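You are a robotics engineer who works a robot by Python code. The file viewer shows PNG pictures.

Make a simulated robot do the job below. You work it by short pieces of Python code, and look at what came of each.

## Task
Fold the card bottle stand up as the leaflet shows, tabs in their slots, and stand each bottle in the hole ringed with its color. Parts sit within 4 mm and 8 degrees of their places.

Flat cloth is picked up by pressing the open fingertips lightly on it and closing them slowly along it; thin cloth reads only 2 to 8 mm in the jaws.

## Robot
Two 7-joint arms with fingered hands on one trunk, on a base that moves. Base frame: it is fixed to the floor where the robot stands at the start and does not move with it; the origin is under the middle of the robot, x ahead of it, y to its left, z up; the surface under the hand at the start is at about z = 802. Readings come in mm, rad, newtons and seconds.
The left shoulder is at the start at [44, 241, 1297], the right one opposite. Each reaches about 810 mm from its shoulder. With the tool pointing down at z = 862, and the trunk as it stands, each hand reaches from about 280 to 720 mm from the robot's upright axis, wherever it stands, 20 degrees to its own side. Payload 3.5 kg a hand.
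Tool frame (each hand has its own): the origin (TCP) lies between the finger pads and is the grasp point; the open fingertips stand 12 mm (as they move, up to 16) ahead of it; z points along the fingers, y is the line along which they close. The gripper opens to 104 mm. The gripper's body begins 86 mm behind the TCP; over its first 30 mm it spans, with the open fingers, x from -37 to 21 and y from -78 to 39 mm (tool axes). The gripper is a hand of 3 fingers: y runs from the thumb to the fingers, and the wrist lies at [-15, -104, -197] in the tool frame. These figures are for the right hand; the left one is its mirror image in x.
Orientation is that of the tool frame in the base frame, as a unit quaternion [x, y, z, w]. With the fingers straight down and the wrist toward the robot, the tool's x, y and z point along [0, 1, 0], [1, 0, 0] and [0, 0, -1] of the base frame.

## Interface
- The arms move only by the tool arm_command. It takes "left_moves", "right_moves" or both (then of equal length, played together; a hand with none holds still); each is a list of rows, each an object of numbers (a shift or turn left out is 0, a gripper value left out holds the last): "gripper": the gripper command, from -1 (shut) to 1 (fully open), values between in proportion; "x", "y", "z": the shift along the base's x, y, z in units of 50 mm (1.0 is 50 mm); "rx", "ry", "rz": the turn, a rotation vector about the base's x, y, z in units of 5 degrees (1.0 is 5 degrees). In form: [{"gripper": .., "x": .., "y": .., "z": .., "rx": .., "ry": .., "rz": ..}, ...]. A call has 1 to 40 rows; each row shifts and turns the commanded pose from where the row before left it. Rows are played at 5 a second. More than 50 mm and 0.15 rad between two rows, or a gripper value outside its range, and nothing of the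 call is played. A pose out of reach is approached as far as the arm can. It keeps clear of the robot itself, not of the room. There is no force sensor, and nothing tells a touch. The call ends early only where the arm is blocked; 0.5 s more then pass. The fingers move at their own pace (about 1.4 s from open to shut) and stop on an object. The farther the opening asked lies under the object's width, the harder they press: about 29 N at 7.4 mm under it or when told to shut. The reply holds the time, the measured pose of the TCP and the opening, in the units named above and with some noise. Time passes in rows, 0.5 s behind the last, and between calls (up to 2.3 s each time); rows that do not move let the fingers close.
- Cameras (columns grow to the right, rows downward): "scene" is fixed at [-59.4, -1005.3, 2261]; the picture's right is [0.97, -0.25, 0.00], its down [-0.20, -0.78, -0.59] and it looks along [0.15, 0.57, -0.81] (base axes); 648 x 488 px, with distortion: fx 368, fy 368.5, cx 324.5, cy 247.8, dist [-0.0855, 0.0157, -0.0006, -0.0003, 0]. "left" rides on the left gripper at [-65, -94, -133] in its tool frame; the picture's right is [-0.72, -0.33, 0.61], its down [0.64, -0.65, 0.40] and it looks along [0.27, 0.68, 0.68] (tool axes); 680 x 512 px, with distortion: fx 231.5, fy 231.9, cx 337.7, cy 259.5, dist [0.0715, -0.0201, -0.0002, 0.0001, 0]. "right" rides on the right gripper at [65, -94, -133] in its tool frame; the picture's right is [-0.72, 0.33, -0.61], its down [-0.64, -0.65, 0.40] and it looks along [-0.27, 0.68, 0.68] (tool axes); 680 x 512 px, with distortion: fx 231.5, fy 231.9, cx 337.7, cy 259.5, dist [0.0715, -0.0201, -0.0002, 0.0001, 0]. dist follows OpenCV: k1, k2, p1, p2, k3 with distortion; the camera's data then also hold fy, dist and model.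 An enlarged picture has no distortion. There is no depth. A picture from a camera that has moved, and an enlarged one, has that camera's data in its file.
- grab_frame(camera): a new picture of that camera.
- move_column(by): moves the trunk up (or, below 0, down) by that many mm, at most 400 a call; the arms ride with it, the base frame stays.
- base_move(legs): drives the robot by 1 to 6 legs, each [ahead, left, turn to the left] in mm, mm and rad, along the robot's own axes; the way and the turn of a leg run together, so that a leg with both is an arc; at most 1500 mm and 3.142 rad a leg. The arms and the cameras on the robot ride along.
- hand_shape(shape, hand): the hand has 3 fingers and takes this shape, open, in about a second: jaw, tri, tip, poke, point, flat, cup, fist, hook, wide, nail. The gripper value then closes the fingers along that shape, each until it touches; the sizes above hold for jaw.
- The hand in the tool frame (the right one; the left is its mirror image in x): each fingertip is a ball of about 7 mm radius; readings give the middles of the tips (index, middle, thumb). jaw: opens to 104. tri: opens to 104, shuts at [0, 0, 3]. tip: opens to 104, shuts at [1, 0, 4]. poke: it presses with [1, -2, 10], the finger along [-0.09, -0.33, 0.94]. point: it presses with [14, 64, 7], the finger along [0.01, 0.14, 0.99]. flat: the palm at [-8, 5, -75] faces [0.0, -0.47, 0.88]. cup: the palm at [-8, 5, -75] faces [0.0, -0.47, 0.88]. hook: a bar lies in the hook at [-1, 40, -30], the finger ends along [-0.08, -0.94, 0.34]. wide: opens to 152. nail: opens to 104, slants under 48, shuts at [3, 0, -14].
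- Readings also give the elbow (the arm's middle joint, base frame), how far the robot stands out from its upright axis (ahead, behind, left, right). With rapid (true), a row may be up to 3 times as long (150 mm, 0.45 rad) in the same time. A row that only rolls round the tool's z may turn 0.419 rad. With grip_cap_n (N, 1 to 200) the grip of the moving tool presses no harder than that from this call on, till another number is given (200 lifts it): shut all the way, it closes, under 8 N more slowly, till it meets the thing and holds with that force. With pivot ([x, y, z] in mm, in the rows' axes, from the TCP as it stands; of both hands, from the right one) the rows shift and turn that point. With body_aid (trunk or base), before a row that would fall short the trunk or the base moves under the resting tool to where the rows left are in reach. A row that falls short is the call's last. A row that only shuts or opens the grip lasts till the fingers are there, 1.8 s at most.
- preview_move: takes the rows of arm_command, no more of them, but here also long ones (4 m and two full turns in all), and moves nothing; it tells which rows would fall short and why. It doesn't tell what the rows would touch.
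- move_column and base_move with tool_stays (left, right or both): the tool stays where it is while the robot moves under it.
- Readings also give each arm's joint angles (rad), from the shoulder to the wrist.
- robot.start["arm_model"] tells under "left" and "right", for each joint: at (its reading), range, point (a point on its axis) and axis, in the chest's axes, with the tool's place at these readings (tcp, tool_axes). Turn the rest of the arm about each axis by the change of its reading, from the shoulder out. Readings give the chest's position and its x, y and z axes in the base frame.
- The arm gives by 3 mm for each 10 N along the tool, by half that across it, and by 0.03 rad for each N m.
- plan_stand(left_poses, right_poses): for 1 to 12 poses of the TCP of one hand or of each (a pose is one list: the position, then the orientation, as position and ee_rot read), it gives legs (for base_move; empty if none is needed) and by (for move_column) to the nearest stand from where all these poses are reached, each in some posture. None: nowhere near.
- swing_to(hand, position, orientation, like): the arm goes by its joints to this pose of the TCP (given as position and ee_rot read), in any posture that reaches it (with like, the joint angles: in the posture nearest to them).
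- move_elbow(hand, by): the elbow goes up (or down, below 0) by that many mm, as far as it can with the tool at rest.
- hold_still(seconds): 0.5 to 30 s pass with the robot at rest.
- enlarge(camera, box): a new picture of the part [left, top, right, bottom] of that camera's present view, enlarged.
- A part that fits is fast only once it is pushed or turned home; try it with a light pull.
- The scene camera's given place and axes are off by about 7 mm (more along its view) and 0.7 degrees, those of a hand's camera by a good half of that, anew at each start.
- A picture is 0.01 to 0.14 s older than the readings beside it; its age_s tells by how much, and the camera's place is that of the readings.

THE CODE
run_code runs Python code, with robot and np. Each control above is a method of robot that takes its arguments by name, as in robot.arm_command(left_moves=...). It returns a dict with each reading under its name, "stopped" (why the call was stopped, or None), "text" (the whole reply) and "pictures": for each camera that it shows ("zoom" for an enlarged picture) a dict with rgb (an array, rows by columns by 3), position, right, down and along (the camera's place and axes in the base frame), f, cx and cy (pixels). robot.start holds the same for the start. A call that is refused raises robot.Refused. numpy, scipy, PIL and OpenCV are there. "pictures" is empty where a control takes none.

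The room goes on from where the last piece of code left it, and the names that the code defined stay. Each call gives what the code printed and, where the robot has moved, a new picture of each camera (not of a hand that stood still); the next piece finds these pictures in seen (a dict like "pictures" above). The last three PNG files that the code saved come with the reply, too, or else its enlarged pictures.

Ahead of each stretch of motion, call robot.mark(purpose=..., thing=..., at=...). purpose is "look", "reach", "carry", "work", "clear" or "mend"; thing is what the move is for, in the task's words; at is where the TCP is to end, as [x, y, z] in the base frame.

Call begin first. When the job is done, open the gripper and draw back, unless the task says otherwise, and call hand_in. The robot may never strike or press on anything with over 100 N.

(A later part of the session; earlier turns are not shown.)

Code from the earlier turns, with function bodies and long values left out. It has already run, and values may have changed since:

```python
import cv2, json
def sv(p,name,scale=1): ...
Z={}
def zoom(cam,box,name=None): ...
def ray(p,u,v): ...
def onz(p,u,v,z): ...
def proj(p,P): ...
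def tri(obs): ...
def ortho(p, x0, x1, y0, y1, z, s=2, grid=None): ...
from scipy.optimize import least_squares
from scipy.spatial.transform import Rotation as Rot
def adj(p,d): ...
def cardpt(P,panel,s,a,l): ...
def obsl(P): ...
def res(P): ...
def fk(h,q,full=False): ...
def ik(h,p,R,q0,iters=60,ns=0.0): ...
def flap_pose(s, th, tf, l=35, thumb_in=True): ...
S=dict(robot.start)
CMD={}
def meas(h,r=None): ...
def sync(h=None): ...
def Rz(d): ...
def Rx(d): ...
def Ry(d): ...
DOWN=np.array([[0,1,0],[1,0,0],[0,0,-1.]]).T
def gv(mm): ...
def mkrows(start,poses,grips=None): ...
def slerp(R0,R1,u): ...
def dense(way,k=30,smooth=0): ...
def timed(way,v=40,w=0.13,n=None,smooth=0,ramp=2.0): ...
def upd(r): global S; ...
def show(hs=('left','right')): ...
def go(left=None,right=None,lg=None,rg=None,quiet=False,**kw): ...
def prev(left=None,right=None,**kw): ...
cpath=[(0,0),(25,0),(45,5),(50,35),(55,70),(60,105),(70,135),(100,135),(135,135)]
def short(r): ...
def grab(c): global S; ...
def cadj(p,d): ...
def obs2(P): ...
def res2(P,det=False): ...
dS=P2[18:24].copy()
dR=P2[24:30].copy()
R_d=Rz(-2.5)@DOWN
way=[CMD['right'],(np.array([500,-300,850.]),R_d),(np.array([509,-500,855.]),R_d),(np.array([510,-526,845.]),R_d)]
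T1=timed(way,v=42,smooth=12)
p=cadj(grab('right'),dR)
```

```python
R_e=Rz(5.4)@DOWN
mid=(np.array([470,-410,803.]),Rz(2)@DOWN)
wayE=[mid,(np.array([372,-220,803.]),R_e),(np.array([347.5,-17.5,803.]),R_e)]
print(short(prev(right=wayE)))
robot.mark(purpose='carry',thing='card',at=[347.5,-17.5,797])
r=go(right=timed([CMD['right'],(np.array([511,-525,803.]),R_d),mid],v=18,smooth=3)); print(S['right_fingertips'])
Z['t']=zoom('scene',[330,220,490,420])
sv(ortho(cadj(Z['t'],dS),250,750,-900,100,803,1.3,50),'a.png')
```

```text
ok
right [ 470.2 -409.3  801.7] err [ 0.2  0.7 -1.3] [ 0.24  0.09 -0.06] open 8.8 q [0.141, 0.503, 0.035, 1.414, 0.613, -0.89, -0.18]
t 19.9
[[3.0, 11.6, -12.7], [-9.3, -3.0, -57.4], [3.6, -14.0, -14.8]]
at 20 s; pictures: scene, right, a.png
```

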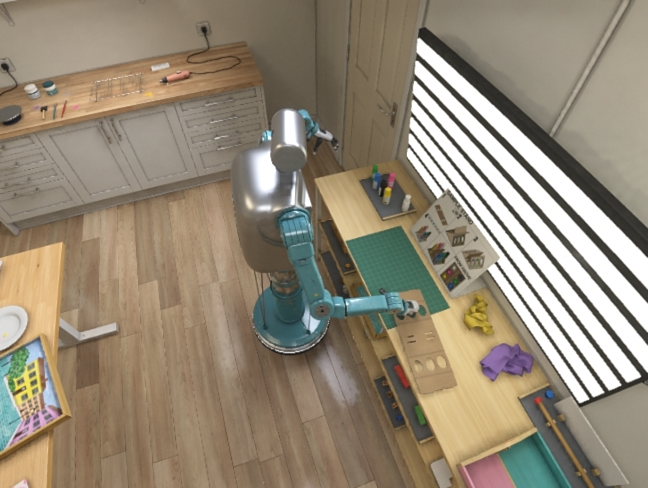

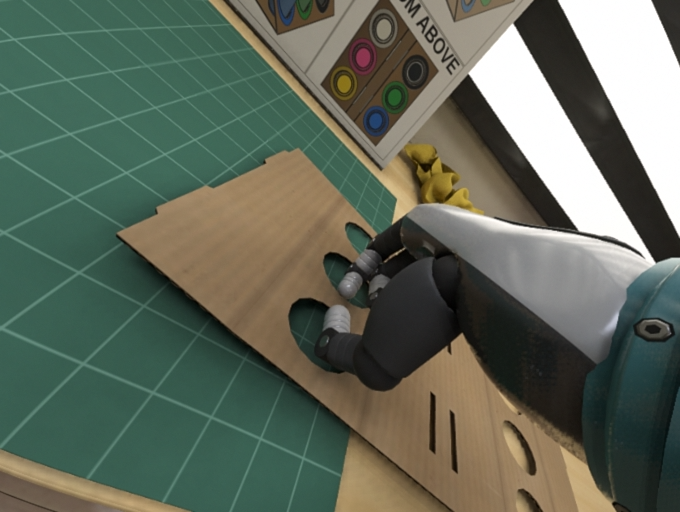

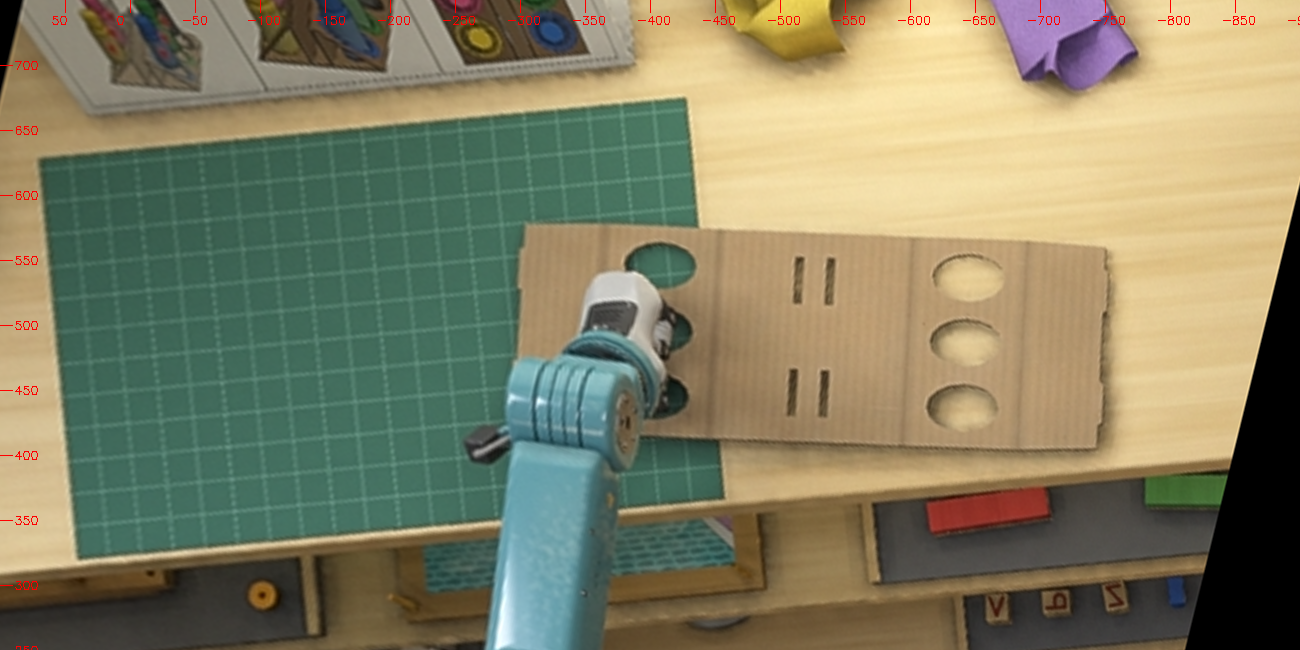

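```python
r=go(right=timed([CMD['right'],(np.array([378,-200,803.]),Rz(8)@DOWN),(np.array([358,-90,803.]),Rz(8)@DOWN)],v=24,smooth=15)); print(S['right_fingertips'])
Z['t']=zoom('scene',[330,220,490,420])
sv(ortho(cadj(Z['t'],dS),250,750,-700,200,804,1.4,50),'a.png')
sv(ortho(cadj(grab('right'),dR),250,750,-700,200,804,1.4,50),'b.png')
```

```text
right [357.9 -90.4 801.4] err [-0.1 -0.4 -1.6] [ 0.25 -0.06  0.03] open 8.8 q [-0.047, 0.213, -0.62, 1.892, -0.23, -1.115, 0.579]
t 23.8
[[3.0, 11.6, -12.7], [-9.3, -3.0, -57.4], [3.6, -14.0, -14.8]]
at 24 s; pictures: scene, right, a.png, b.png
```

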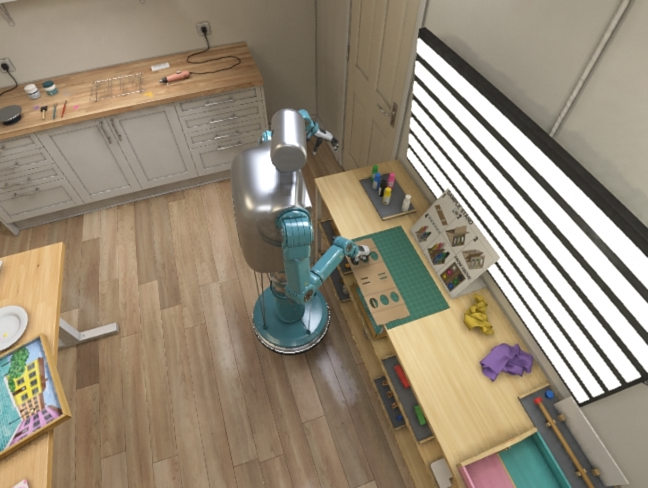

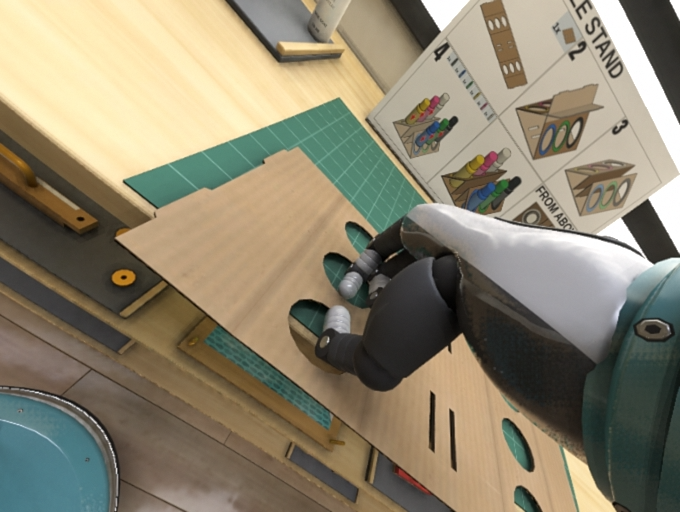

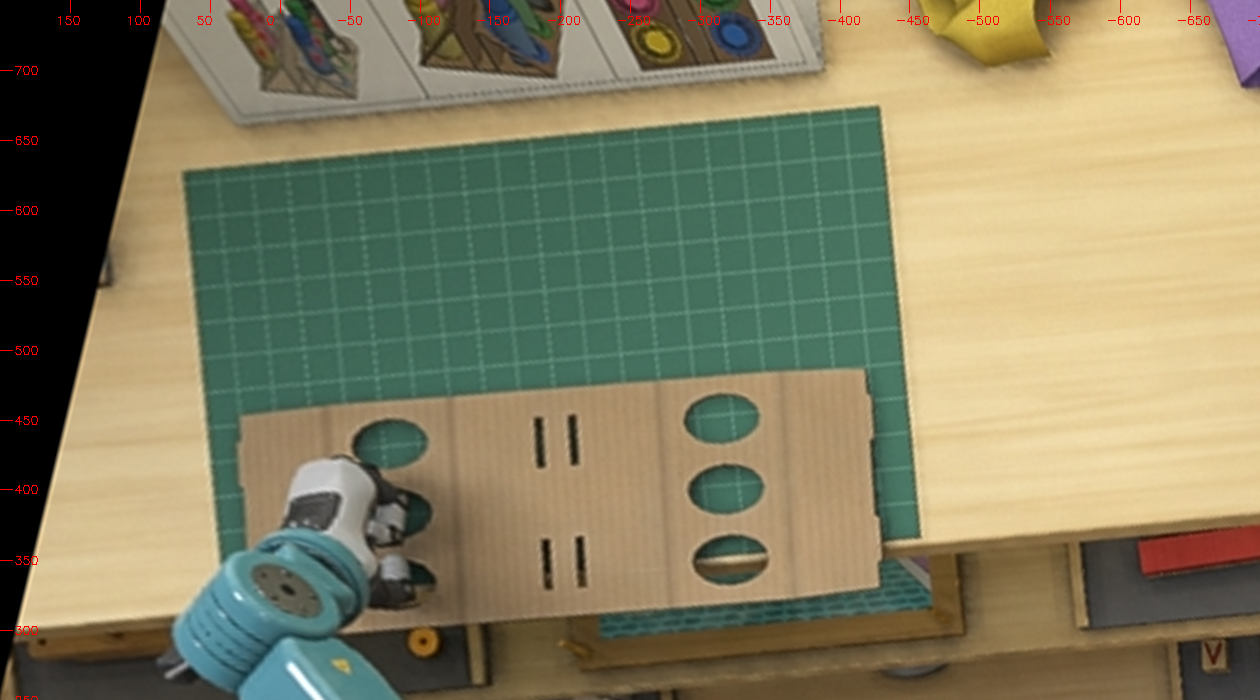

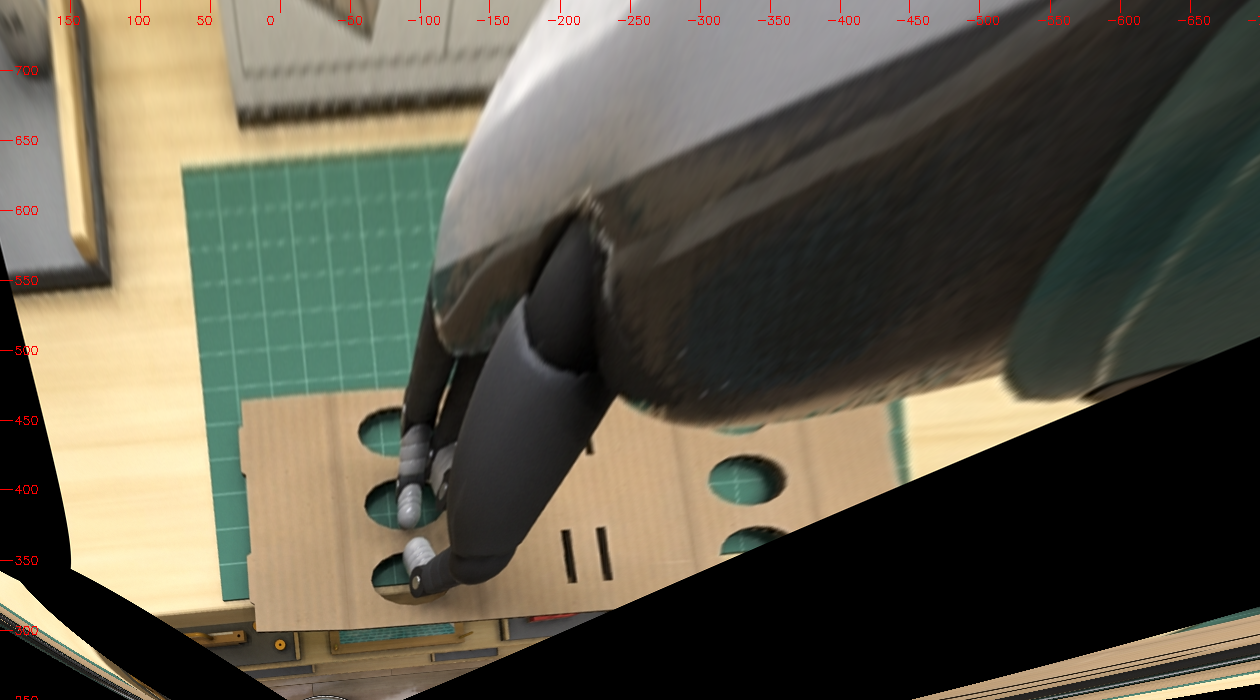

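```python
R_e=Rz(9.2)@DOWN
r=go(right=timed([CMD['right'],(np.array([351.5,-22,802.]),R_e),(np.array([351.3,-20,796.]),R_e)],v=18,smooth=2))
robot.mark(purpose='clear',thing='card',at=[351,-20,840])
r=go(right=[CMD['right']],rg=gv(27)); print(S['right_fingertips'])
r=go(right=timed([CMD['right'],(np.array([351.3,-20,812.]),R_e),(np.array([356,-60,850.]),R_e)],v=22,smooth=4))
Z['t']=zoom('scene',[330,220,440,340],'c.png')
sv(ortho(cadj(Z['t'],dS),250,550,-450,150,804.3,2,50),'a.png')
sv(ortho(cadj(grab('right'),dR),250,550,-450,150,804.3,2,50),'b.png')
```

```text
right [352.7 -18.  795.8] err [ 1.4  2.  -0.2] [ 0.09 -0.07 -0.12] open 9.0 q [0.103, 0.159, -0.88, 1.756, -0.321, -1.185, 0.806]
t 25.6
right [352.6 -18.1 796. ] err [1.3 1.9 0. ] [ 0.    0.   -0.12] open 27.2 q [0.103, 0.159, -0.88, 1.756, -0.319, -1.185, 0.805]
t 27.2
[[1.8, 20.0, -13.9], [-8.8, -3.9, -48.0], [1.7, -21.9, -15.4]]
right [355.4 -59.3 846.8] err [-0.6  0.7 -3.2] [ 0.    0.   -0.12] open 27.0 q [0.108, 0.271, -0.817, 2.0, -0.202, -1.333, 0.724]
t 28.9
at 29 s; pictures: scene, right, c.png, a.png, b.png
```

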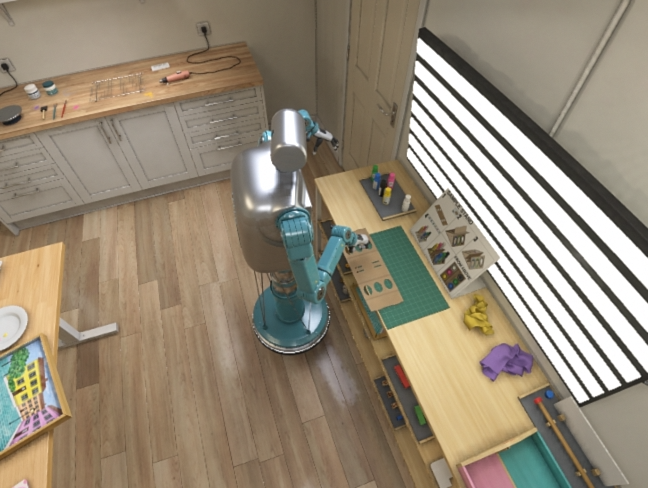

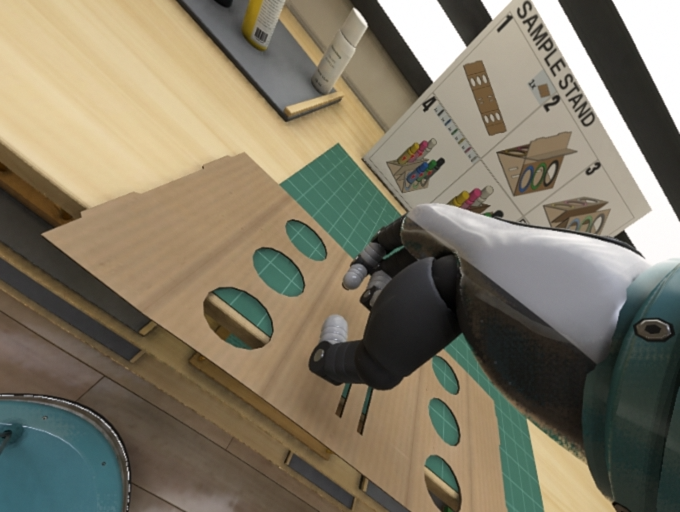

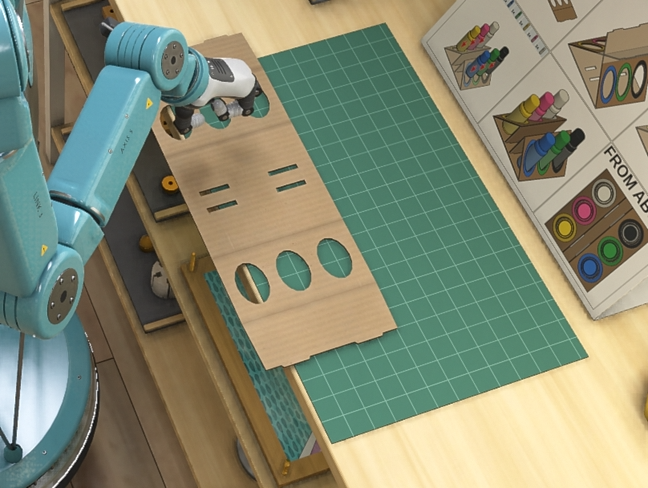

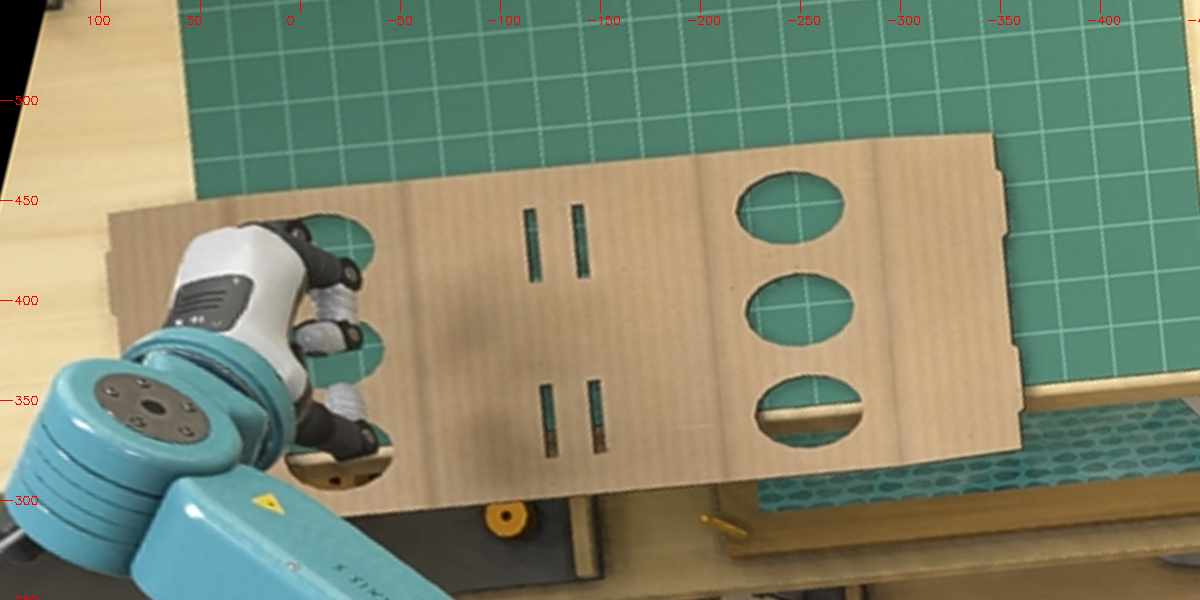

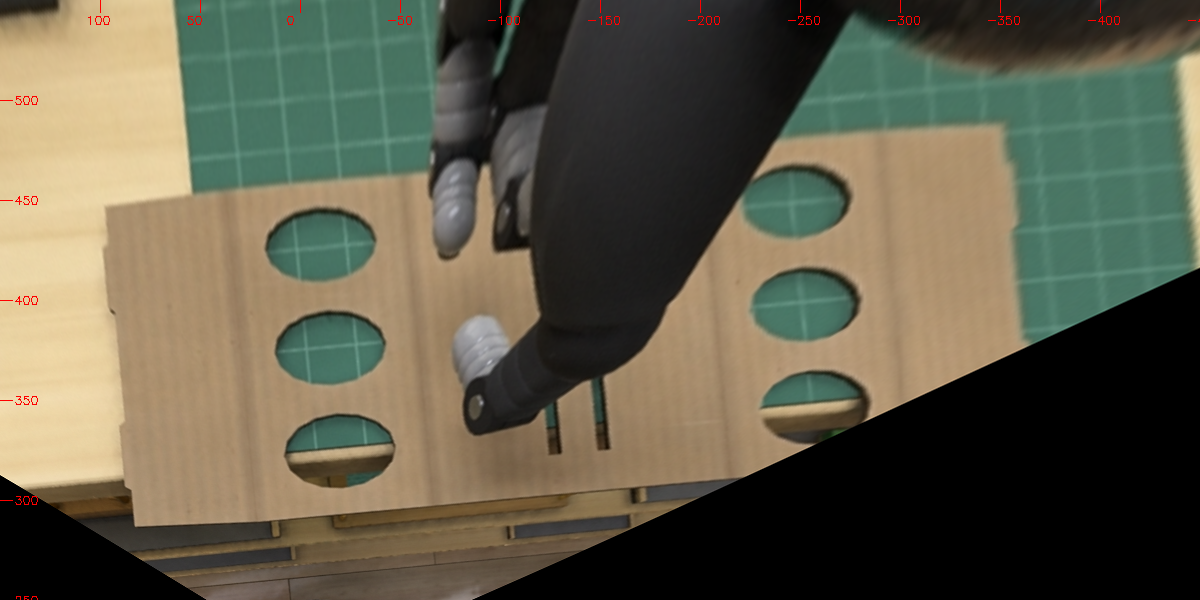

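```python
Z['q0']=grab('right')
Z['q0a']=zoom('right',[30,130,300,332]); Z['q0b']=zoom('right',[300,350,520,512])
print(S.get('robot x, y, heading'))
robot.mark(purpose='reach',thing='card',at=[390,-188,835])
r=upd(robot.base_move(legs=[[-145,-178,0.096]],tool_stays='right')); print(r['text'])
r=upd(robot.move_column(by=-55,tool_stays='right')); print(r['text'])
sync()
```

```text
[-2.1, 1.9, -0.0]
time: 33.2
left_position: [175.9, 338.1, 1032.0]
left_ee_rot: [0.681, 0.732, 0.0, 0.0]
left_opening: 103.8
left_shape: jaw
left_fingertips: [[-5.9, 58.6, 3.2], [10.1, 59.2, 3.8], [0.1, -58.1, 2.3]]
left_joint angles: [-0.284, 0.654, 0.777, 2.26, 0.97, -1.562, -0.042]
left_elbow: [-156.6, 296.4, 1078.0]
right_position: [354.5, -59.5, 847.3]
right_ee_rot: [0.647, 0.762, 0.001, 0.0]
right_opening: 27.0
right_shape: nail
right_fingertips: [[1.8, 20.0, -13.9], [-8.7, -3.7, -47.5], [2.7, -20.8, -14.5]]
right_joint angles: [0.45, -0.145, -0.801, 1.354, -0.258, -1.241, 0.775]
right_elbow: [73.7, -304.2, 1032.2]
trunk travel left (down, up): [-393.0, 361.0]
robot x, y, heading: [-112.4, -143.2, 0.066]
stands out: [531.0, 240.0, 530.0, 300.0]
chest position: [-88.4, -141.3, 1298.6]
chest axes: [[0.9953, 0.0712, -0.0651], [-0.0714, 0.9974, -0.0002], [0.0649, 0.0048, 0.9979]]
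cut short: leg 1
time: 34.7
left_position: [177.7, 338.1, 977.4]
left_ee_rot: [0.682, 0.731, 0.0, 0.0]
left_opening: 103.8
left_shape: jaw
left_fingertips: [[-5.9, 58.6, 3.2], [10.1, 59.2, 3.8], [0.1, -58.1, 2.3]]
left_joint angles: [-0.375, 0.696, 0.822, 2.286, 1.021, -1.482, -0.003]
left_elbow: [-169.9, 303.0, 1042.5]
right_position: [354.7, -62.1, 848.8]
right_ee_rot: [0.647, 0.762, 0.001, 0.0]
right_opening: 27.0
right_shape: nail
right_fingertips: [[1.8, 20.0, -13.9], [-8.7, -3.7, -47.5], [2.7, -20.8, -14.5]]
right_joint angles: [0.478, -0.148, -0.789, 1.555, -0.253, -1.431, 0.712]
right_elbow: [86.9, -305.7, 978.0]
trunk travel left (down, up): [-338.0, 416.0]
robot x, y, heading: [-112.3, -143.3, 0.066]
stands out: [531.0, 240.0, 536.0, 300.0]
chest position: [-76.8, -139.8, 1244.9]
chest axes: [[0.9926, 0.071, -0.0982], [-0.0714, 0.9974, 0.0], [0.0979, 0.007, 0.9952]]
at 35 s; pictures: scene, left, 106_zoom.png, 107_zoom.png
```

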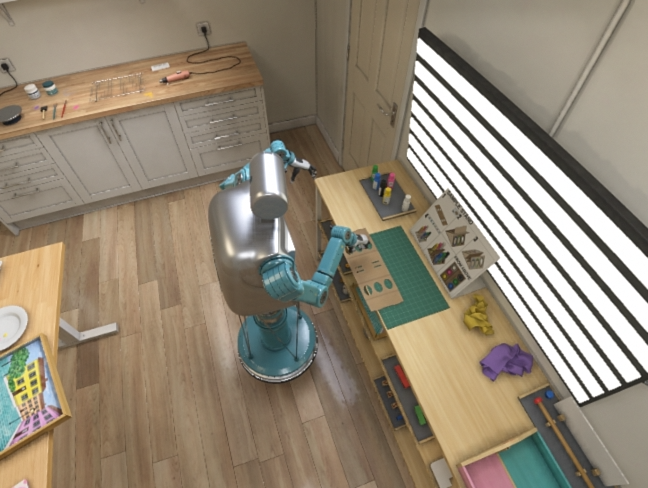

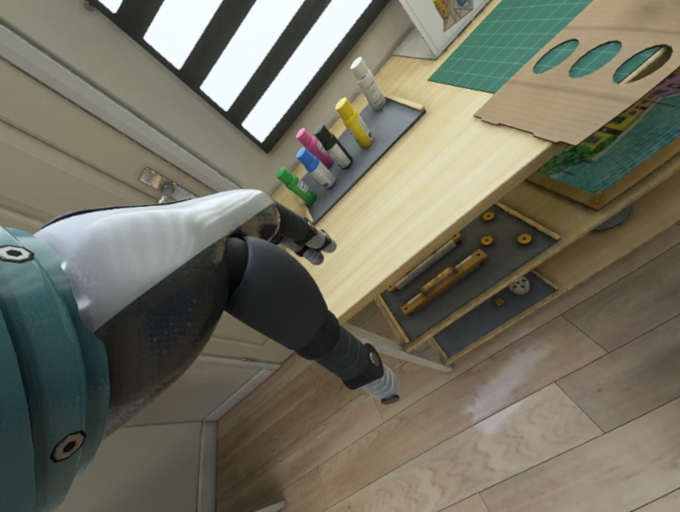

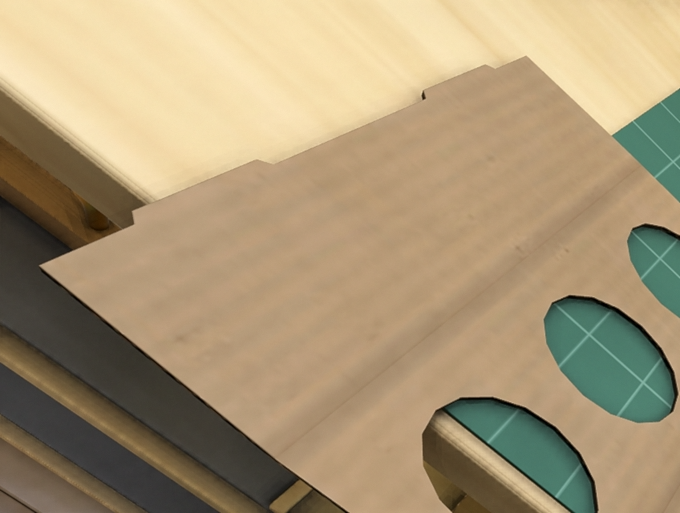

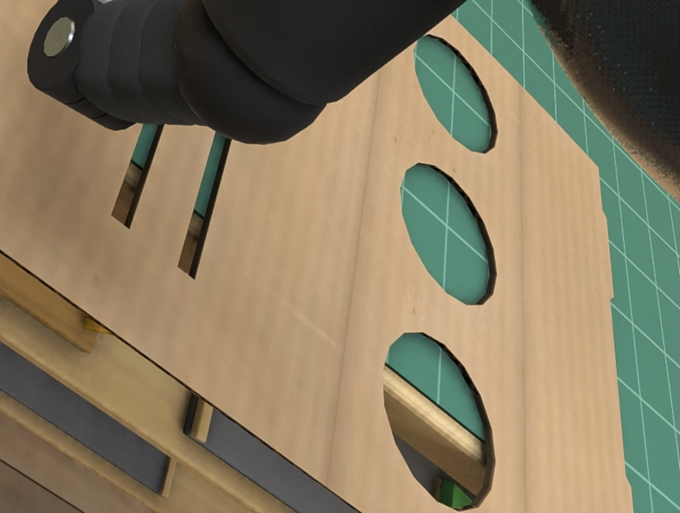

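```python
C0=np.array([384,-133,803.5]); CY=5.5
def W_(p): return C0+Rz(CY)@np.asarray(p,float)
def fpose(s,th,tf,a=-71.5,l=35,off=(0,0,0)):
    p,R=flap_pose(s,th,tf,l); return W_(p+[a,0,0]+np.array(off,float)),Rz(CY)@R
R_h=Rz(CY)@DOWN
hold=(W_([12,-52,32]),R_h)
pre=fpose(1,0,0,a=-115)
midL=(np.array([205,200,900.]),Rz(CY)@Rx(-90)@Ry(-45)@DOWN)
print(np.degrees(Rot.from_matrix(pre[1]@midL[1].T).magnitude()),np.degrees(Rot.from_matrix(CMD['left'][1]@midL[1].T).magnitude()))
Lw=[midL,pre]+[fpose(1,a,b) for a,b in cpath]
r=prev(left=Lw,right=[hold,(W_([12,-52,11]),R_h)]); print(r['text'])
Rw=[(W_([-100,-120,100]),Rz(CY)@Rx(90)@Ry(-45)@DOWN),fpose(-1,0,0,a=-115)]+[fpose(-1,a,b) for a,b in cpath]
r=prev(right=Rw,left=[(W_([-150,250,170]),R_h),(W_([10,14,75]),R_h)]); print(r['text'])
```

```text
98.42105811814943 98.97471900434141
every row is in reach
left fingertips at the last pose, as now bent (base frame): [[320.0, -184.0, 824.0], [321.0, -185.0, 841.0], [307.0, -68.0, 829.0]]
right fingertips at the last pose, as now bent (base frame): [[420.0, -178.0, 828.0], [397.0, -191.0, 861.0], [379.0, -182.0, 829.0]]
left hand would fall short: row 1, 2 (row 1: joint 4 at its end (1 is at the shoulder); short by 156.0 mm and 0.017 rad; the last pose is in reach with the trunk moved by -50.0 mm; with body_aid the robot looks for a place from which the rows are in reach)
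left fingertips at the last pose, as now bent (base frame): [[450.0, -118.0, 875.0], [450.0, -101.0, 874.0], [333.0, -123.0, 876.0]]
right fingertips at the last pose, as now bent (base frame): [[298.0, -131.0, 828.0], [267.0, -159.0, 839.0], [300.0, -172.0, 828.0]]
at 35 s; pictures: scene
```

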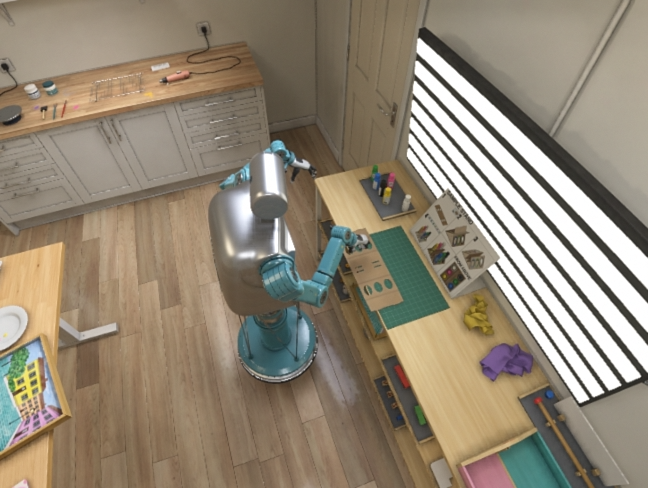

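```python
robot.mark(purpose='reach',thing='left flap of the card',at=[float(x) for x in pre[0]])
r=upd(robot.hand_shape(shape='jaw',hand='right'))
TL=timed([CMD['left'],midL,pre],v=40,w=0.14,smooth=25)
TR=timed([CMD['right'],(W_([12,-52,26]),R_h)],n=10)
print(len(TL),short(prev(left=TL,right=TR)))
r=go(left=TL,right=TR,lg=[None]*8+[gv(34)],rg=[gv(72)],grip_cap_n=15)
print(S['left_fingertips'],S['right_fingertips'],S['chest position'])
Z['h0']=grab('right');Z['l0']=grab('left')
```

```text
27 ok
left [249.9  51.7 802.8] err [-0.815  0.326 -0.7  ] [-0.23 -0.01  0.12] open 34.9 q [-0.449, 0.035, -0.34, 1.976, 2.494, 0.613, 0.642]
right [ 402.6 -181.3  829.3] err [ 1.671  2.31  -0.2  ] [ 0.25 -0.07 -0.15] open 72.0 q [0.532, 0.194, -0.754, 1.651, 0.003, -1.349, 0.757]
t 41.5
[[-6.0, 23.7, 3.0], [10.8, 23.9, 4.3], [-0.2, -24.9, 2.7]] [[5.9, 42.3, 3.6], [-11.9, 43.4, 4.3], [0.4, -43.7, 2.5]] [-74.3, -140.6, 1245.0]
at 42 s; pictures: scene, right, left
```

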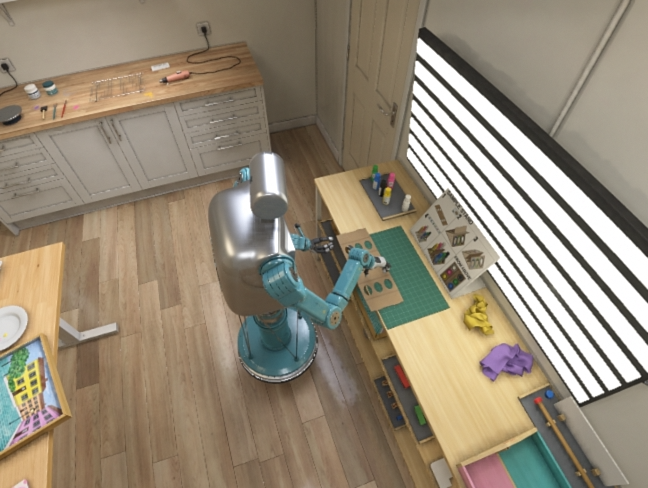

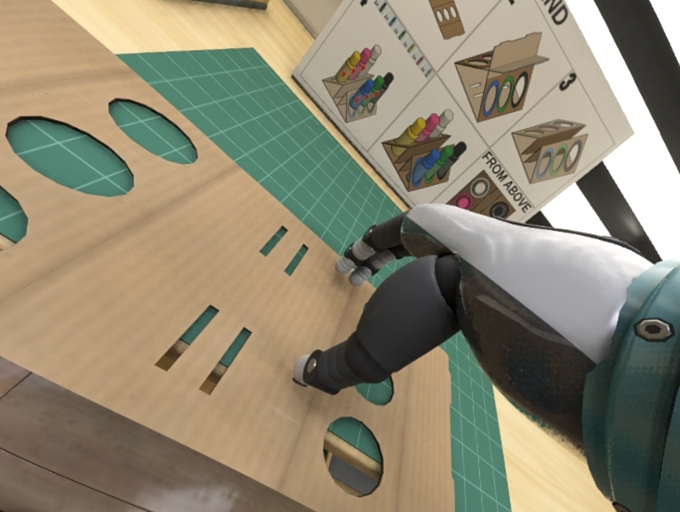

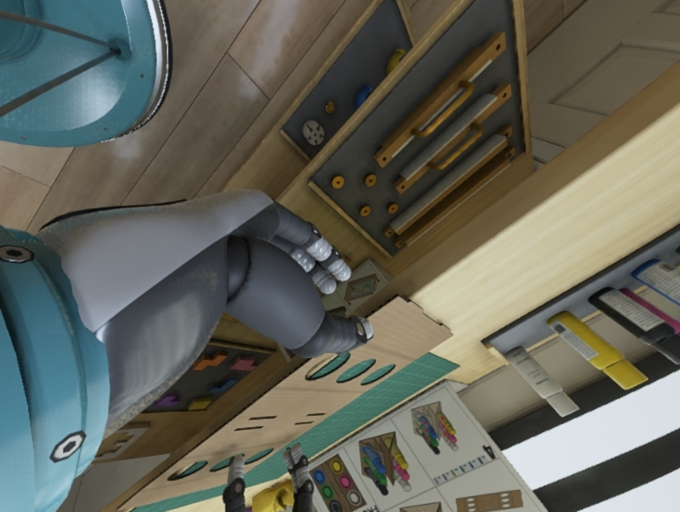

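```python
Z['h0a']=zoom('right',[130,210,380,400],'a.png')
Z['h0b']=zoom('right',[220,330,470,512],'b.png')
Z['l0a']=zoom('left',[290,250,470,400],'c.png')
Z['l0b']=zoom('left',[120,380,350,512])
Z['s0']=zoom('scene',[325,222,425,322])
```

```text
at 42 s; pictures: a.png, b.png, c.png
```

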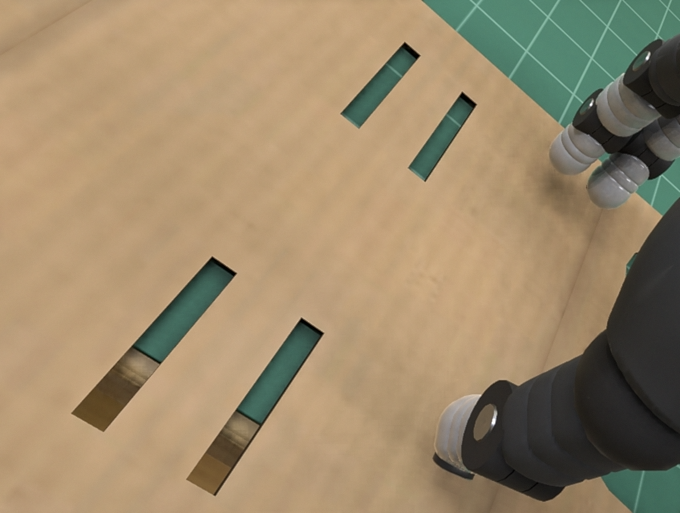

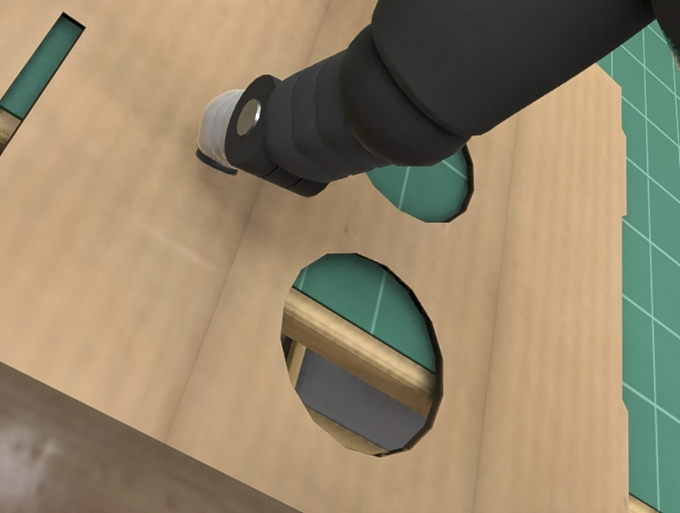

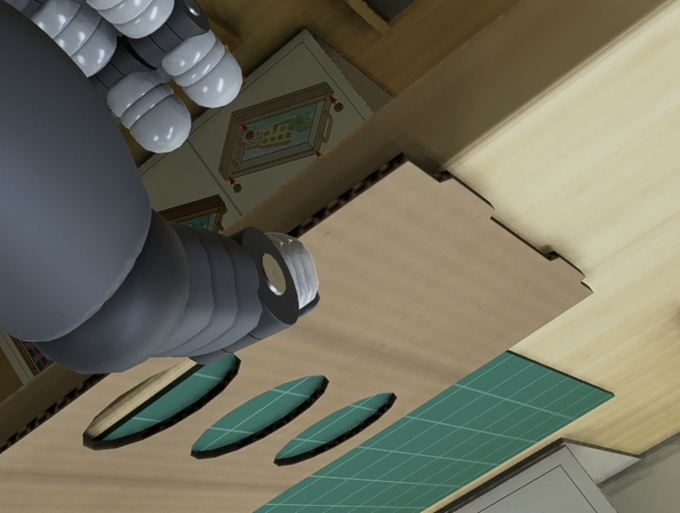

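```python
TIP={'h0a':(meas('right'),S['right_fingertips']),'l0a':(meas('left'),S['left_fingertips'])}
names=['W','Wt','Bh','Hl','Fl','si','so','sa','sb','tl','ta','tb']
D0=np.array([163,157.5,74,87.4,60.4,9,15,25.6,62.5,3.1,29.2,59.5])
def cp(pose,dm,panel,s,a,l,ang=(0,0)):
    Bh,Hl=dm['Bh'],dm['Hl'];a1,a2=ang
    if panel=='B': b,z=l,0
    elif panel=='H': b,z=Bh+l*np.cos(a1),l*np.sin(a1)
    else: b,z=Bh+Hl*np.cos(a1)+l*np.cos(a1+a2),Hl*np.sin(a1)+l*np.sin(a1+a2)
    return np.array([pose[0],pose[1],pose[3]])+Rz(np.degrees(pose[2]))@np.array([a,s*b,z])
def obsB(d):
    w,wt,Fl,si,so,sa,sb,tl,ta,tb=d['W']/2,d['Wt']/2,d['Fl'],d['si'],d['so'],d['sa'],d['sb'],d['tl'],d['ta'],d['tb']
    return [('h0a',(72,413),'B',1,-sb,so),('h0a',(104,432),'B',1,-sb,si),('h0a',(236,273),'B',1,-sa,si),('h0a',(212,256),'B',1,-sa,so),
    ('h0a',(186,480),'B',-1,-sb,si),('h0a',(216,496),'B',-1,-sb,so),('h0a',(324,334),'B',-1,-sa,so),('h0a',(302,317),'B',-1,-sa,si),
    ('h0a',(341,114),'B',1,sa,so),('h0a',(359,128),'B',1,sa,si),('h0a',(420,54),'B',1,sb,si),('h0a',(405,42),'B',1,sb,so),
    ('h0a',(408,168),'B',-1,sa,si),('h0a',(426,182),'B',-1,sa,so),('h0a',(477,104),'B',-1,sb,so),('h0a',(462,92),'B',-1,sb,si),
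    ('h0b',(165,442),'H',-1,-w,0),('h0b',(621,87),'F',-1,wt,Fl),
    ('q0a',(40,265),'F',1,-wt,Fl),('q0a',(133,210),'F',1,-tb,Fl+tl),('q0a',(256,159),'F',1,-ta,Fl+tl),('q0a',(423,91),'F',1,ta,Fl+tl),('q0a',(486,65),'F',1,tb,Fl+tl),('q0a',(526,56),'F',1,wt,Fl),('q0a',(278,459),'F',1,-w,0),
    ('q0b',(111,216),'B',1,-sb,so),('q0b',(130,229),'B',1,-sb,si),('q0b',(177,266),'B',-1,-sb,si),('q0b',(195,279),'B',-1,-sb,so),('q0b',(329,489),'H',-1,-w,0),('q0b',(599,168),'F',-1,wt,Fl),
    ('l0a',(408,160),'F',1,-wt,Fl),('l0a',(592,292),'F',1,wt,Fl),('l0a',(452,178),'F',1,-tb,Fl+tl),('l0a',(494,208),'F',1,-ta,Fl+tl),('l0a',(584,276),'F',1,tb,Fl+tl)]
def obsA(d):
    PP=np.zeros(18);PP[3:7]=[d['W'],d['Bh'],d['Hl'],d['Fl']];PP[11:18]=[d[k] for k in names[5:]]
    out=[]
    for k,uv,pn,s,a,l in obs2(PP):
        if pn=='F' and l==d['Fl'] and abs(abs(a)-d['W']/2)<1e-9: a=np.sign(a)*d['Wt']/2
        out.append((k,uv,pn,s,a,l))
    return out
view={'r_1':0,'r_2':0,'r_3':0,'h3':0,'p1a':1,'p1b':1,'p1c':1,'q0a':2,'q0b':2,'q0':2,'h0a':3,'h0b':3,'h0':3,'l0a':4}
def resB(x,det=False):
    d=dict(zip(names,x[:12]));pA=x[12:16];pB=x[16:20];ds,dr,dl=x[20:26],x[26:32],x[32:38];aA=x[38];aB=x[39];M1=x[40:43];M2=x[43:46];V=x[46:].reshape(5,6)
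    def cam(k):
        if k[0]=='c': return cadj(Z[k],ds)
        return cadj(Z[k],(dl if k[0]=='l' else dr)+V[view[k]])
    cams={}
    r=[]
    for O,pose,angL in((obsA(d),pA,(aA,0)),(obsB(d),pB,(0,aB))):
        for k,uv,pn,s,a,l in O:
            if k not in cams: cams[k]=cam(k)
            e=proj(cams[k],cp(pose,d,pn,s,a,l,angL if s>0 else (0,0)))-uv
            if det and np.abs(e).max()>2.5: print(k,uv,e)
            r+=list(e/1.2)
    for k,uv,M in[('p1b',(417,236),M1),('h3',(195,293),M1),('c1',(537,33),M1),('l0a',(614,395),M2),('h0',(254,48),M2),('q0',(339,143),M2)]:
        e=proj(cam(k),M)-uv; r+=list(e/1.2)
        if det: print('mat',k,e)
    r+=[(M1[2]-802)/.7,(M2[2]-M1[2])/.3,(pB[3]-M1[2]-2.8)/.4,(pB[3]-pA[3]-2)/.5]
    for k,i,uv in[('h0a',0,(572,153)),('h0a',1,(609,186)),('l0a',0,(213,80)),('l0a',1,(162,125))]:
        (p,R),ft=TIP[k]; e=proj(cadj(Z[k],dl if k[0]=='l' else dr),p+R@np.array(ft[i]))-uv; r+=list(e/3)
        if det: print('tip',k,e)
    r+=list(ds[:3]/5)+list(ds[3:]/.008)+list(dr[:3]/2.5)+list(dr[3:]/.005)+list(dl[:3]/2.5)+list(dl[3:]/.005)+list((V/np.array([.6]*3+[.002]*3)).ravel())+[aB/0.03]
    return np.array(r)
x0=np.r_[D0,530,-645,-.043,803,384,-133,.096,805,dS,dR,np.zeros(6),0.01,0,677,-428,802,630,70,802,np.zeros(30)]
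f=least_squares(resB,x0,loss='soft_l1',x_scale='jac'); X=f.x
sd=np.sqrt(np.diag(np.linalg.inv(f.jac.T@f.jac)))
DM=dict(zip(names,X[:12].round(2)));print(DM);print('A',X[12:16],'B',X[16:20],np.degrees(X[18]),'sd',sd[16:20]);print(X[20:26],X[26:32],X[32:38]);print(np.degrees(X[38:40]),X[40:46],np.sqrt(np.mean(f.fun**2)));print(X[46:].reshape(5,6))
_=resB(X,True)
```

```text
{'W': np.float64(163.83), 'Wt': np.float64(157.86), 'Bh': np.float64(74.01), 'Hl': np.float64(87.33), 'Fl': np.float64(60.44), 'si': np.float64(8.92), 'so': np.float64(15.13), 'sa': np.float64(25.61), 'sb': np.float64(62.48), 'tl': np.float64(3.12), 'ta': np.float64(29.02), 'tb': np.float64(59.02)}
A [ 531.429 -643.351   -0.044  803.396] B [ 386.02  -131.536    0.088  805.21 ] 5.0243643837166205 sd [1.344 0.816 0.003 0.787]
[-1.574 -3.37  -1.435 -0.005  0.004 -0.013] [-2.049 -1.761  3.198  0.009  0.005  0.005] [-1.804  5.543 -0.475 -0.001 -0.001 -0.002]
[ 0.657 -0.025] [ 677.54  -426.795  802.115  631.7     70.106  802.036] 0.6612432960115162
[[-0.335  0.022  0.015  0.     0.    -0.001]
 [ 0.243  0.034  0.109 -0.     0.002  0.   ]
 [ 0.308  0.498 -0.439 -0.    -0.     0.001]
 [-0.376 -0.234  0.418  0.    -0.001  0.001]
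 [ 0.177  0.054 -0.029 -0.     0.    -0.   ]]
c3 (118, 246) [-3.158 -1.92 ]
r_3 (126, 475) [ 0.87  -4.084]
p1c (466, 226) [-1.556 -2.793]
mat p1b [-0.18  -0.295]
mat h3 [2.544 2.436]
mat c1 [0.044 0.019]
mat l0a [-0.038  0.619]
mat h0 [-0.188 -0.431]
mat q0 [-0.185 -0.153]
tip h0a [-0.954 -1.586]
tip h0a [ 1.171 -1.074]
tip l0a [-2.642  0.152]
tip l0a [0.525 0.304]
at 42 s; pictures: none, as the robot has not moved
```

```python
dS,dR,dL=X[20:26].copy(),X[26:32].copy(),X[32:38].copy()
C0=np.array([386.0,-131.5,803.7]); CY=5.1; BH,HL,FL=74.0,87.35,60.4
R_h=Rz(CY)@Ry(-1)@DOWN
g0=fpose(1,0,0)
robot.mark(purpose='reach',thing='left flap of the card',at=[float(x) for x in g0[0]])
TL=timed([CMD['left'],g0],n=6); TR=timed([CMD['right'],(W_([12,-52,9.3]),R_h)],n=6)
r=go(left=TL,right=TR)
print(S['right_fingertips'])
Z['l1']=zoom('left',[270,230,430,370],'a.png')
```

```text
left [298.5  59.6 803.8] err [1.171 1.883 0.1  ] [-0.11 -0.12 -0.17] open 34.9 q [-0.239, 0.19, -0.456, 1.904, 2.555, 0.754, 0.787]
right [ 402.2 -179.5  816.6] err [-0.375  2.727  3.6  ] [0.03 0.11 0.01] open 72.5 q [0.522, 0.187, -0.761, 1.614, -0.023, -1.307, 0.771]
t 43.3
[[5.9, 42.3, 3.6], [-11.9, 43.4, 4.3], [-2.1, -45.1, 3.3]]
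at 43 s; pictures: scene, right, left, a.png
```

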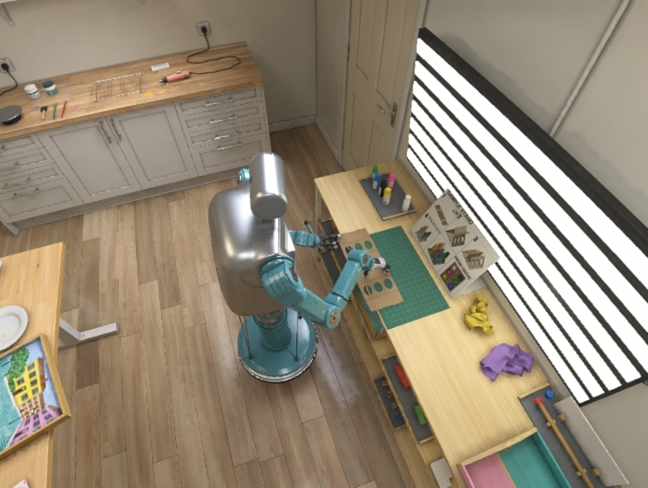

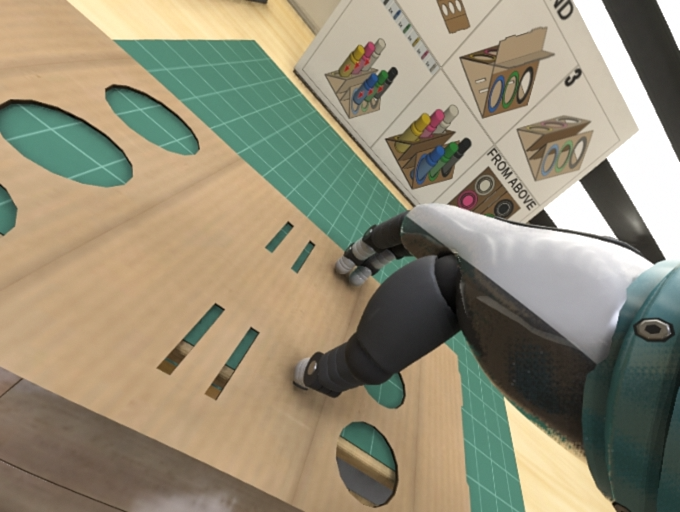

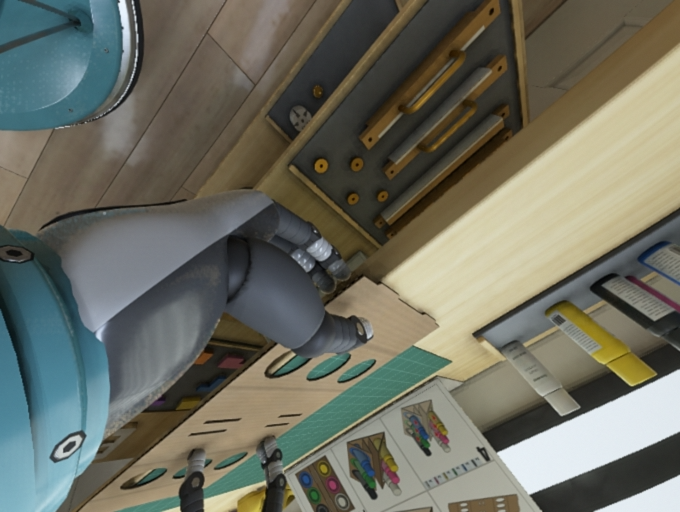

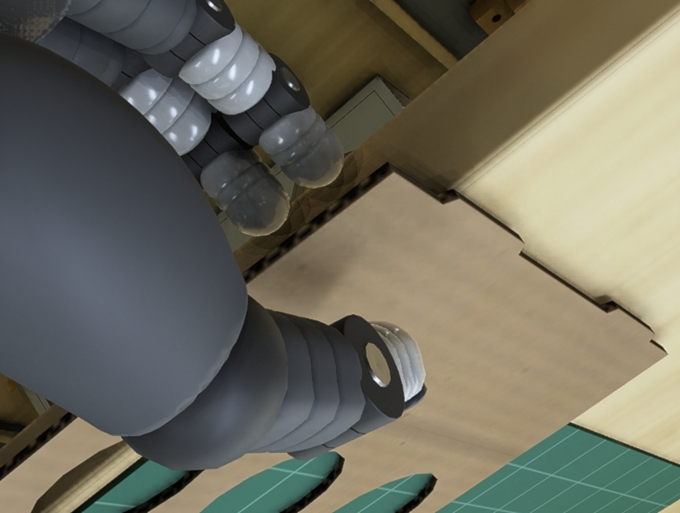

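```python
r=go(left=[CMD['left']],lg=-1,grip_cap_n=15); print(S['left_fingertips'])
Z['l1']=zoom('left',[270,230,430,370],'a.png')
def loc(h):
    p,R=meas(h); return Rz(-CY)@(p-C0), Rz(-CY)@R
p,R=loc('left'); print(p,R)
def fpath(s,pts,a=-71.5,l=35,off=(0,0,0),step=2.0):
    out=[]
    for (a0,b0),(a1,b1) in zip(pts[:-1],pts[1:]):
        n=max(1,int(max(abs(a1-a0),abs(b1-b0))/step))
        out+=[fpose(s,a0+(a1-a0)*u,b0+(b1-b0)*u,a,l,off) for u in np.linspace(0,1,n+1)[1:]]
    return out
robot.mark(purpose='work',thing='left side of the card',at=[float(x) for x in fpose(1,135,135)[0]])
r=go(left=timed([CMD['left']]+fpath(1,[(0,0),(25,0),(35,8)]),v=12,w=0.1)); print(S['left_fingertips']); show(['right'])
def wire(ang,pose=None,th=0):
    # line segments of the card's mid-plane; ang={s:(th,tf)} degrees
    L=[];w=81.9;wt=78.9
    def P_(s,pn,a,l):
        a1,a2=np.radians(ang[s])
        if pn=='B': b,z=l,0
        elif pn=='H': b,z=BH+l*np.cos(a1),l*np.sin(a1)
        else: b,z=BH+HL*np.cos(a1)+l*np.cos(a1+a2),HL*np.sin(a1)+l*np.sin(a1+a2)
        return W_([a,s*b,z+(1.5 if pn=='B' else 0)])
    for s in(1,-1):
        polys=[('B',[(-w,0),(-w,BH),(w,BH),(w,0)]),('H',[(-w,0),(-w,HL),(w,HL),(w,0)]),
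          ('F',[(-w,0),(-wt,FL),(-60.5,FL),(-59,FL+3.1),(-29,FL+3.1),(-27.5,FL),(27.5,FL),(29,FL+3.1),(59,FL+3.1),(60.5,FL),(wt,FL),(w,0)])]
        for sg in(1,-1): polys.append(('B',[(sg*25.6,9),(sg*62.5,9),(sg*62.5,15),(sg*25.6,15),(sg*25.6,9)]))
        for c in(-51,0,51): polys.append(('H',[(c+18.5*np.cos(t),HL/2+27.3*np.sin(t)) for t in np.linspace(0,2*np.pi,17)]))
        for pn,pl in polys: L.append(np.array([P_(s,pn,*q) for q in pl]))
    return L
def over(p,d,ang,name,scale=1):
    c=cadj(p,d); im=np.ascontiguousarray(cv2.resize(p['rgb'],None,fx=scale,fy=scale,interpolation=cv2.INTER_CUBIC))
    for pl in wire(ang):
        pts=np.concatenate([np.linspace(a,b,12) for a,b in zip(pl[:-1],pl[1:])])
        dep=(pts-c['position'])@c['along']; rr=np.linalg.norm(pts-c['position'],axis=1)
        uv=(proj(c,pts)+.5)*scale-.5; ok=dep>0.42*rr
        for i in range(len(uv)-1):
            if ok[i] and ok[i+1]: cv2.line(im,tuple((uv[i]*16).astype(int).tolist()),tuple((uv[i+1]*16).astype(int).tolist()),(255,0,0),1,cv2.LINE_AA,4)
    sv(im,name)
A={1:(35,8),-1:(0,0)}
over(grab('right'),dR,A,'b.png',1.5); over(zoom('scene',[310,205,420,305]),dS,A,'c.png')
```

```text
left [298.1  59.4 804.1] err [0.771 1.683 0.4  ] [-0.22 -0.12 -0.06] open 0.9 q [-0.239, 0.19, -0.456, 1.908, 2.555, 0.754, 0.787]
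t 45.2
[[-5.8, 4.5, 3.9], [11.3, 5.7, 3.3], [0.2, -11.6, 3.2]]
[-70.582 197.958   0.4  ] [[-0.001  0.002  1.   ]
 [-1.    -0.004 -0.001]
 [ 0.004 -1.     0.002]]
left [298.   33.8 876.8] err [-1.569  1.183 -0.872] [-0.04  0.09 -0.02] open 0.0 q [-0.031, 0.159, -0.81, 1.895, 2.077, 1.396, 0.487]
t 47.5
[[-5.0, 6.2, 2.9], [11.1, 4.7, 3.6], [-1.4, -6.4, 2.5]]
right [ 402.5 -180.1  816.1] err [-0.075  2.127  3.1  ] [0.1  0.36 0.17] open 71.6 q [0.522, 0.188, -0.761, 1.618, -0.019, -1.311, 0.77]
at 48 s; pictures: scene, left, a.png, b.png, c.png
```

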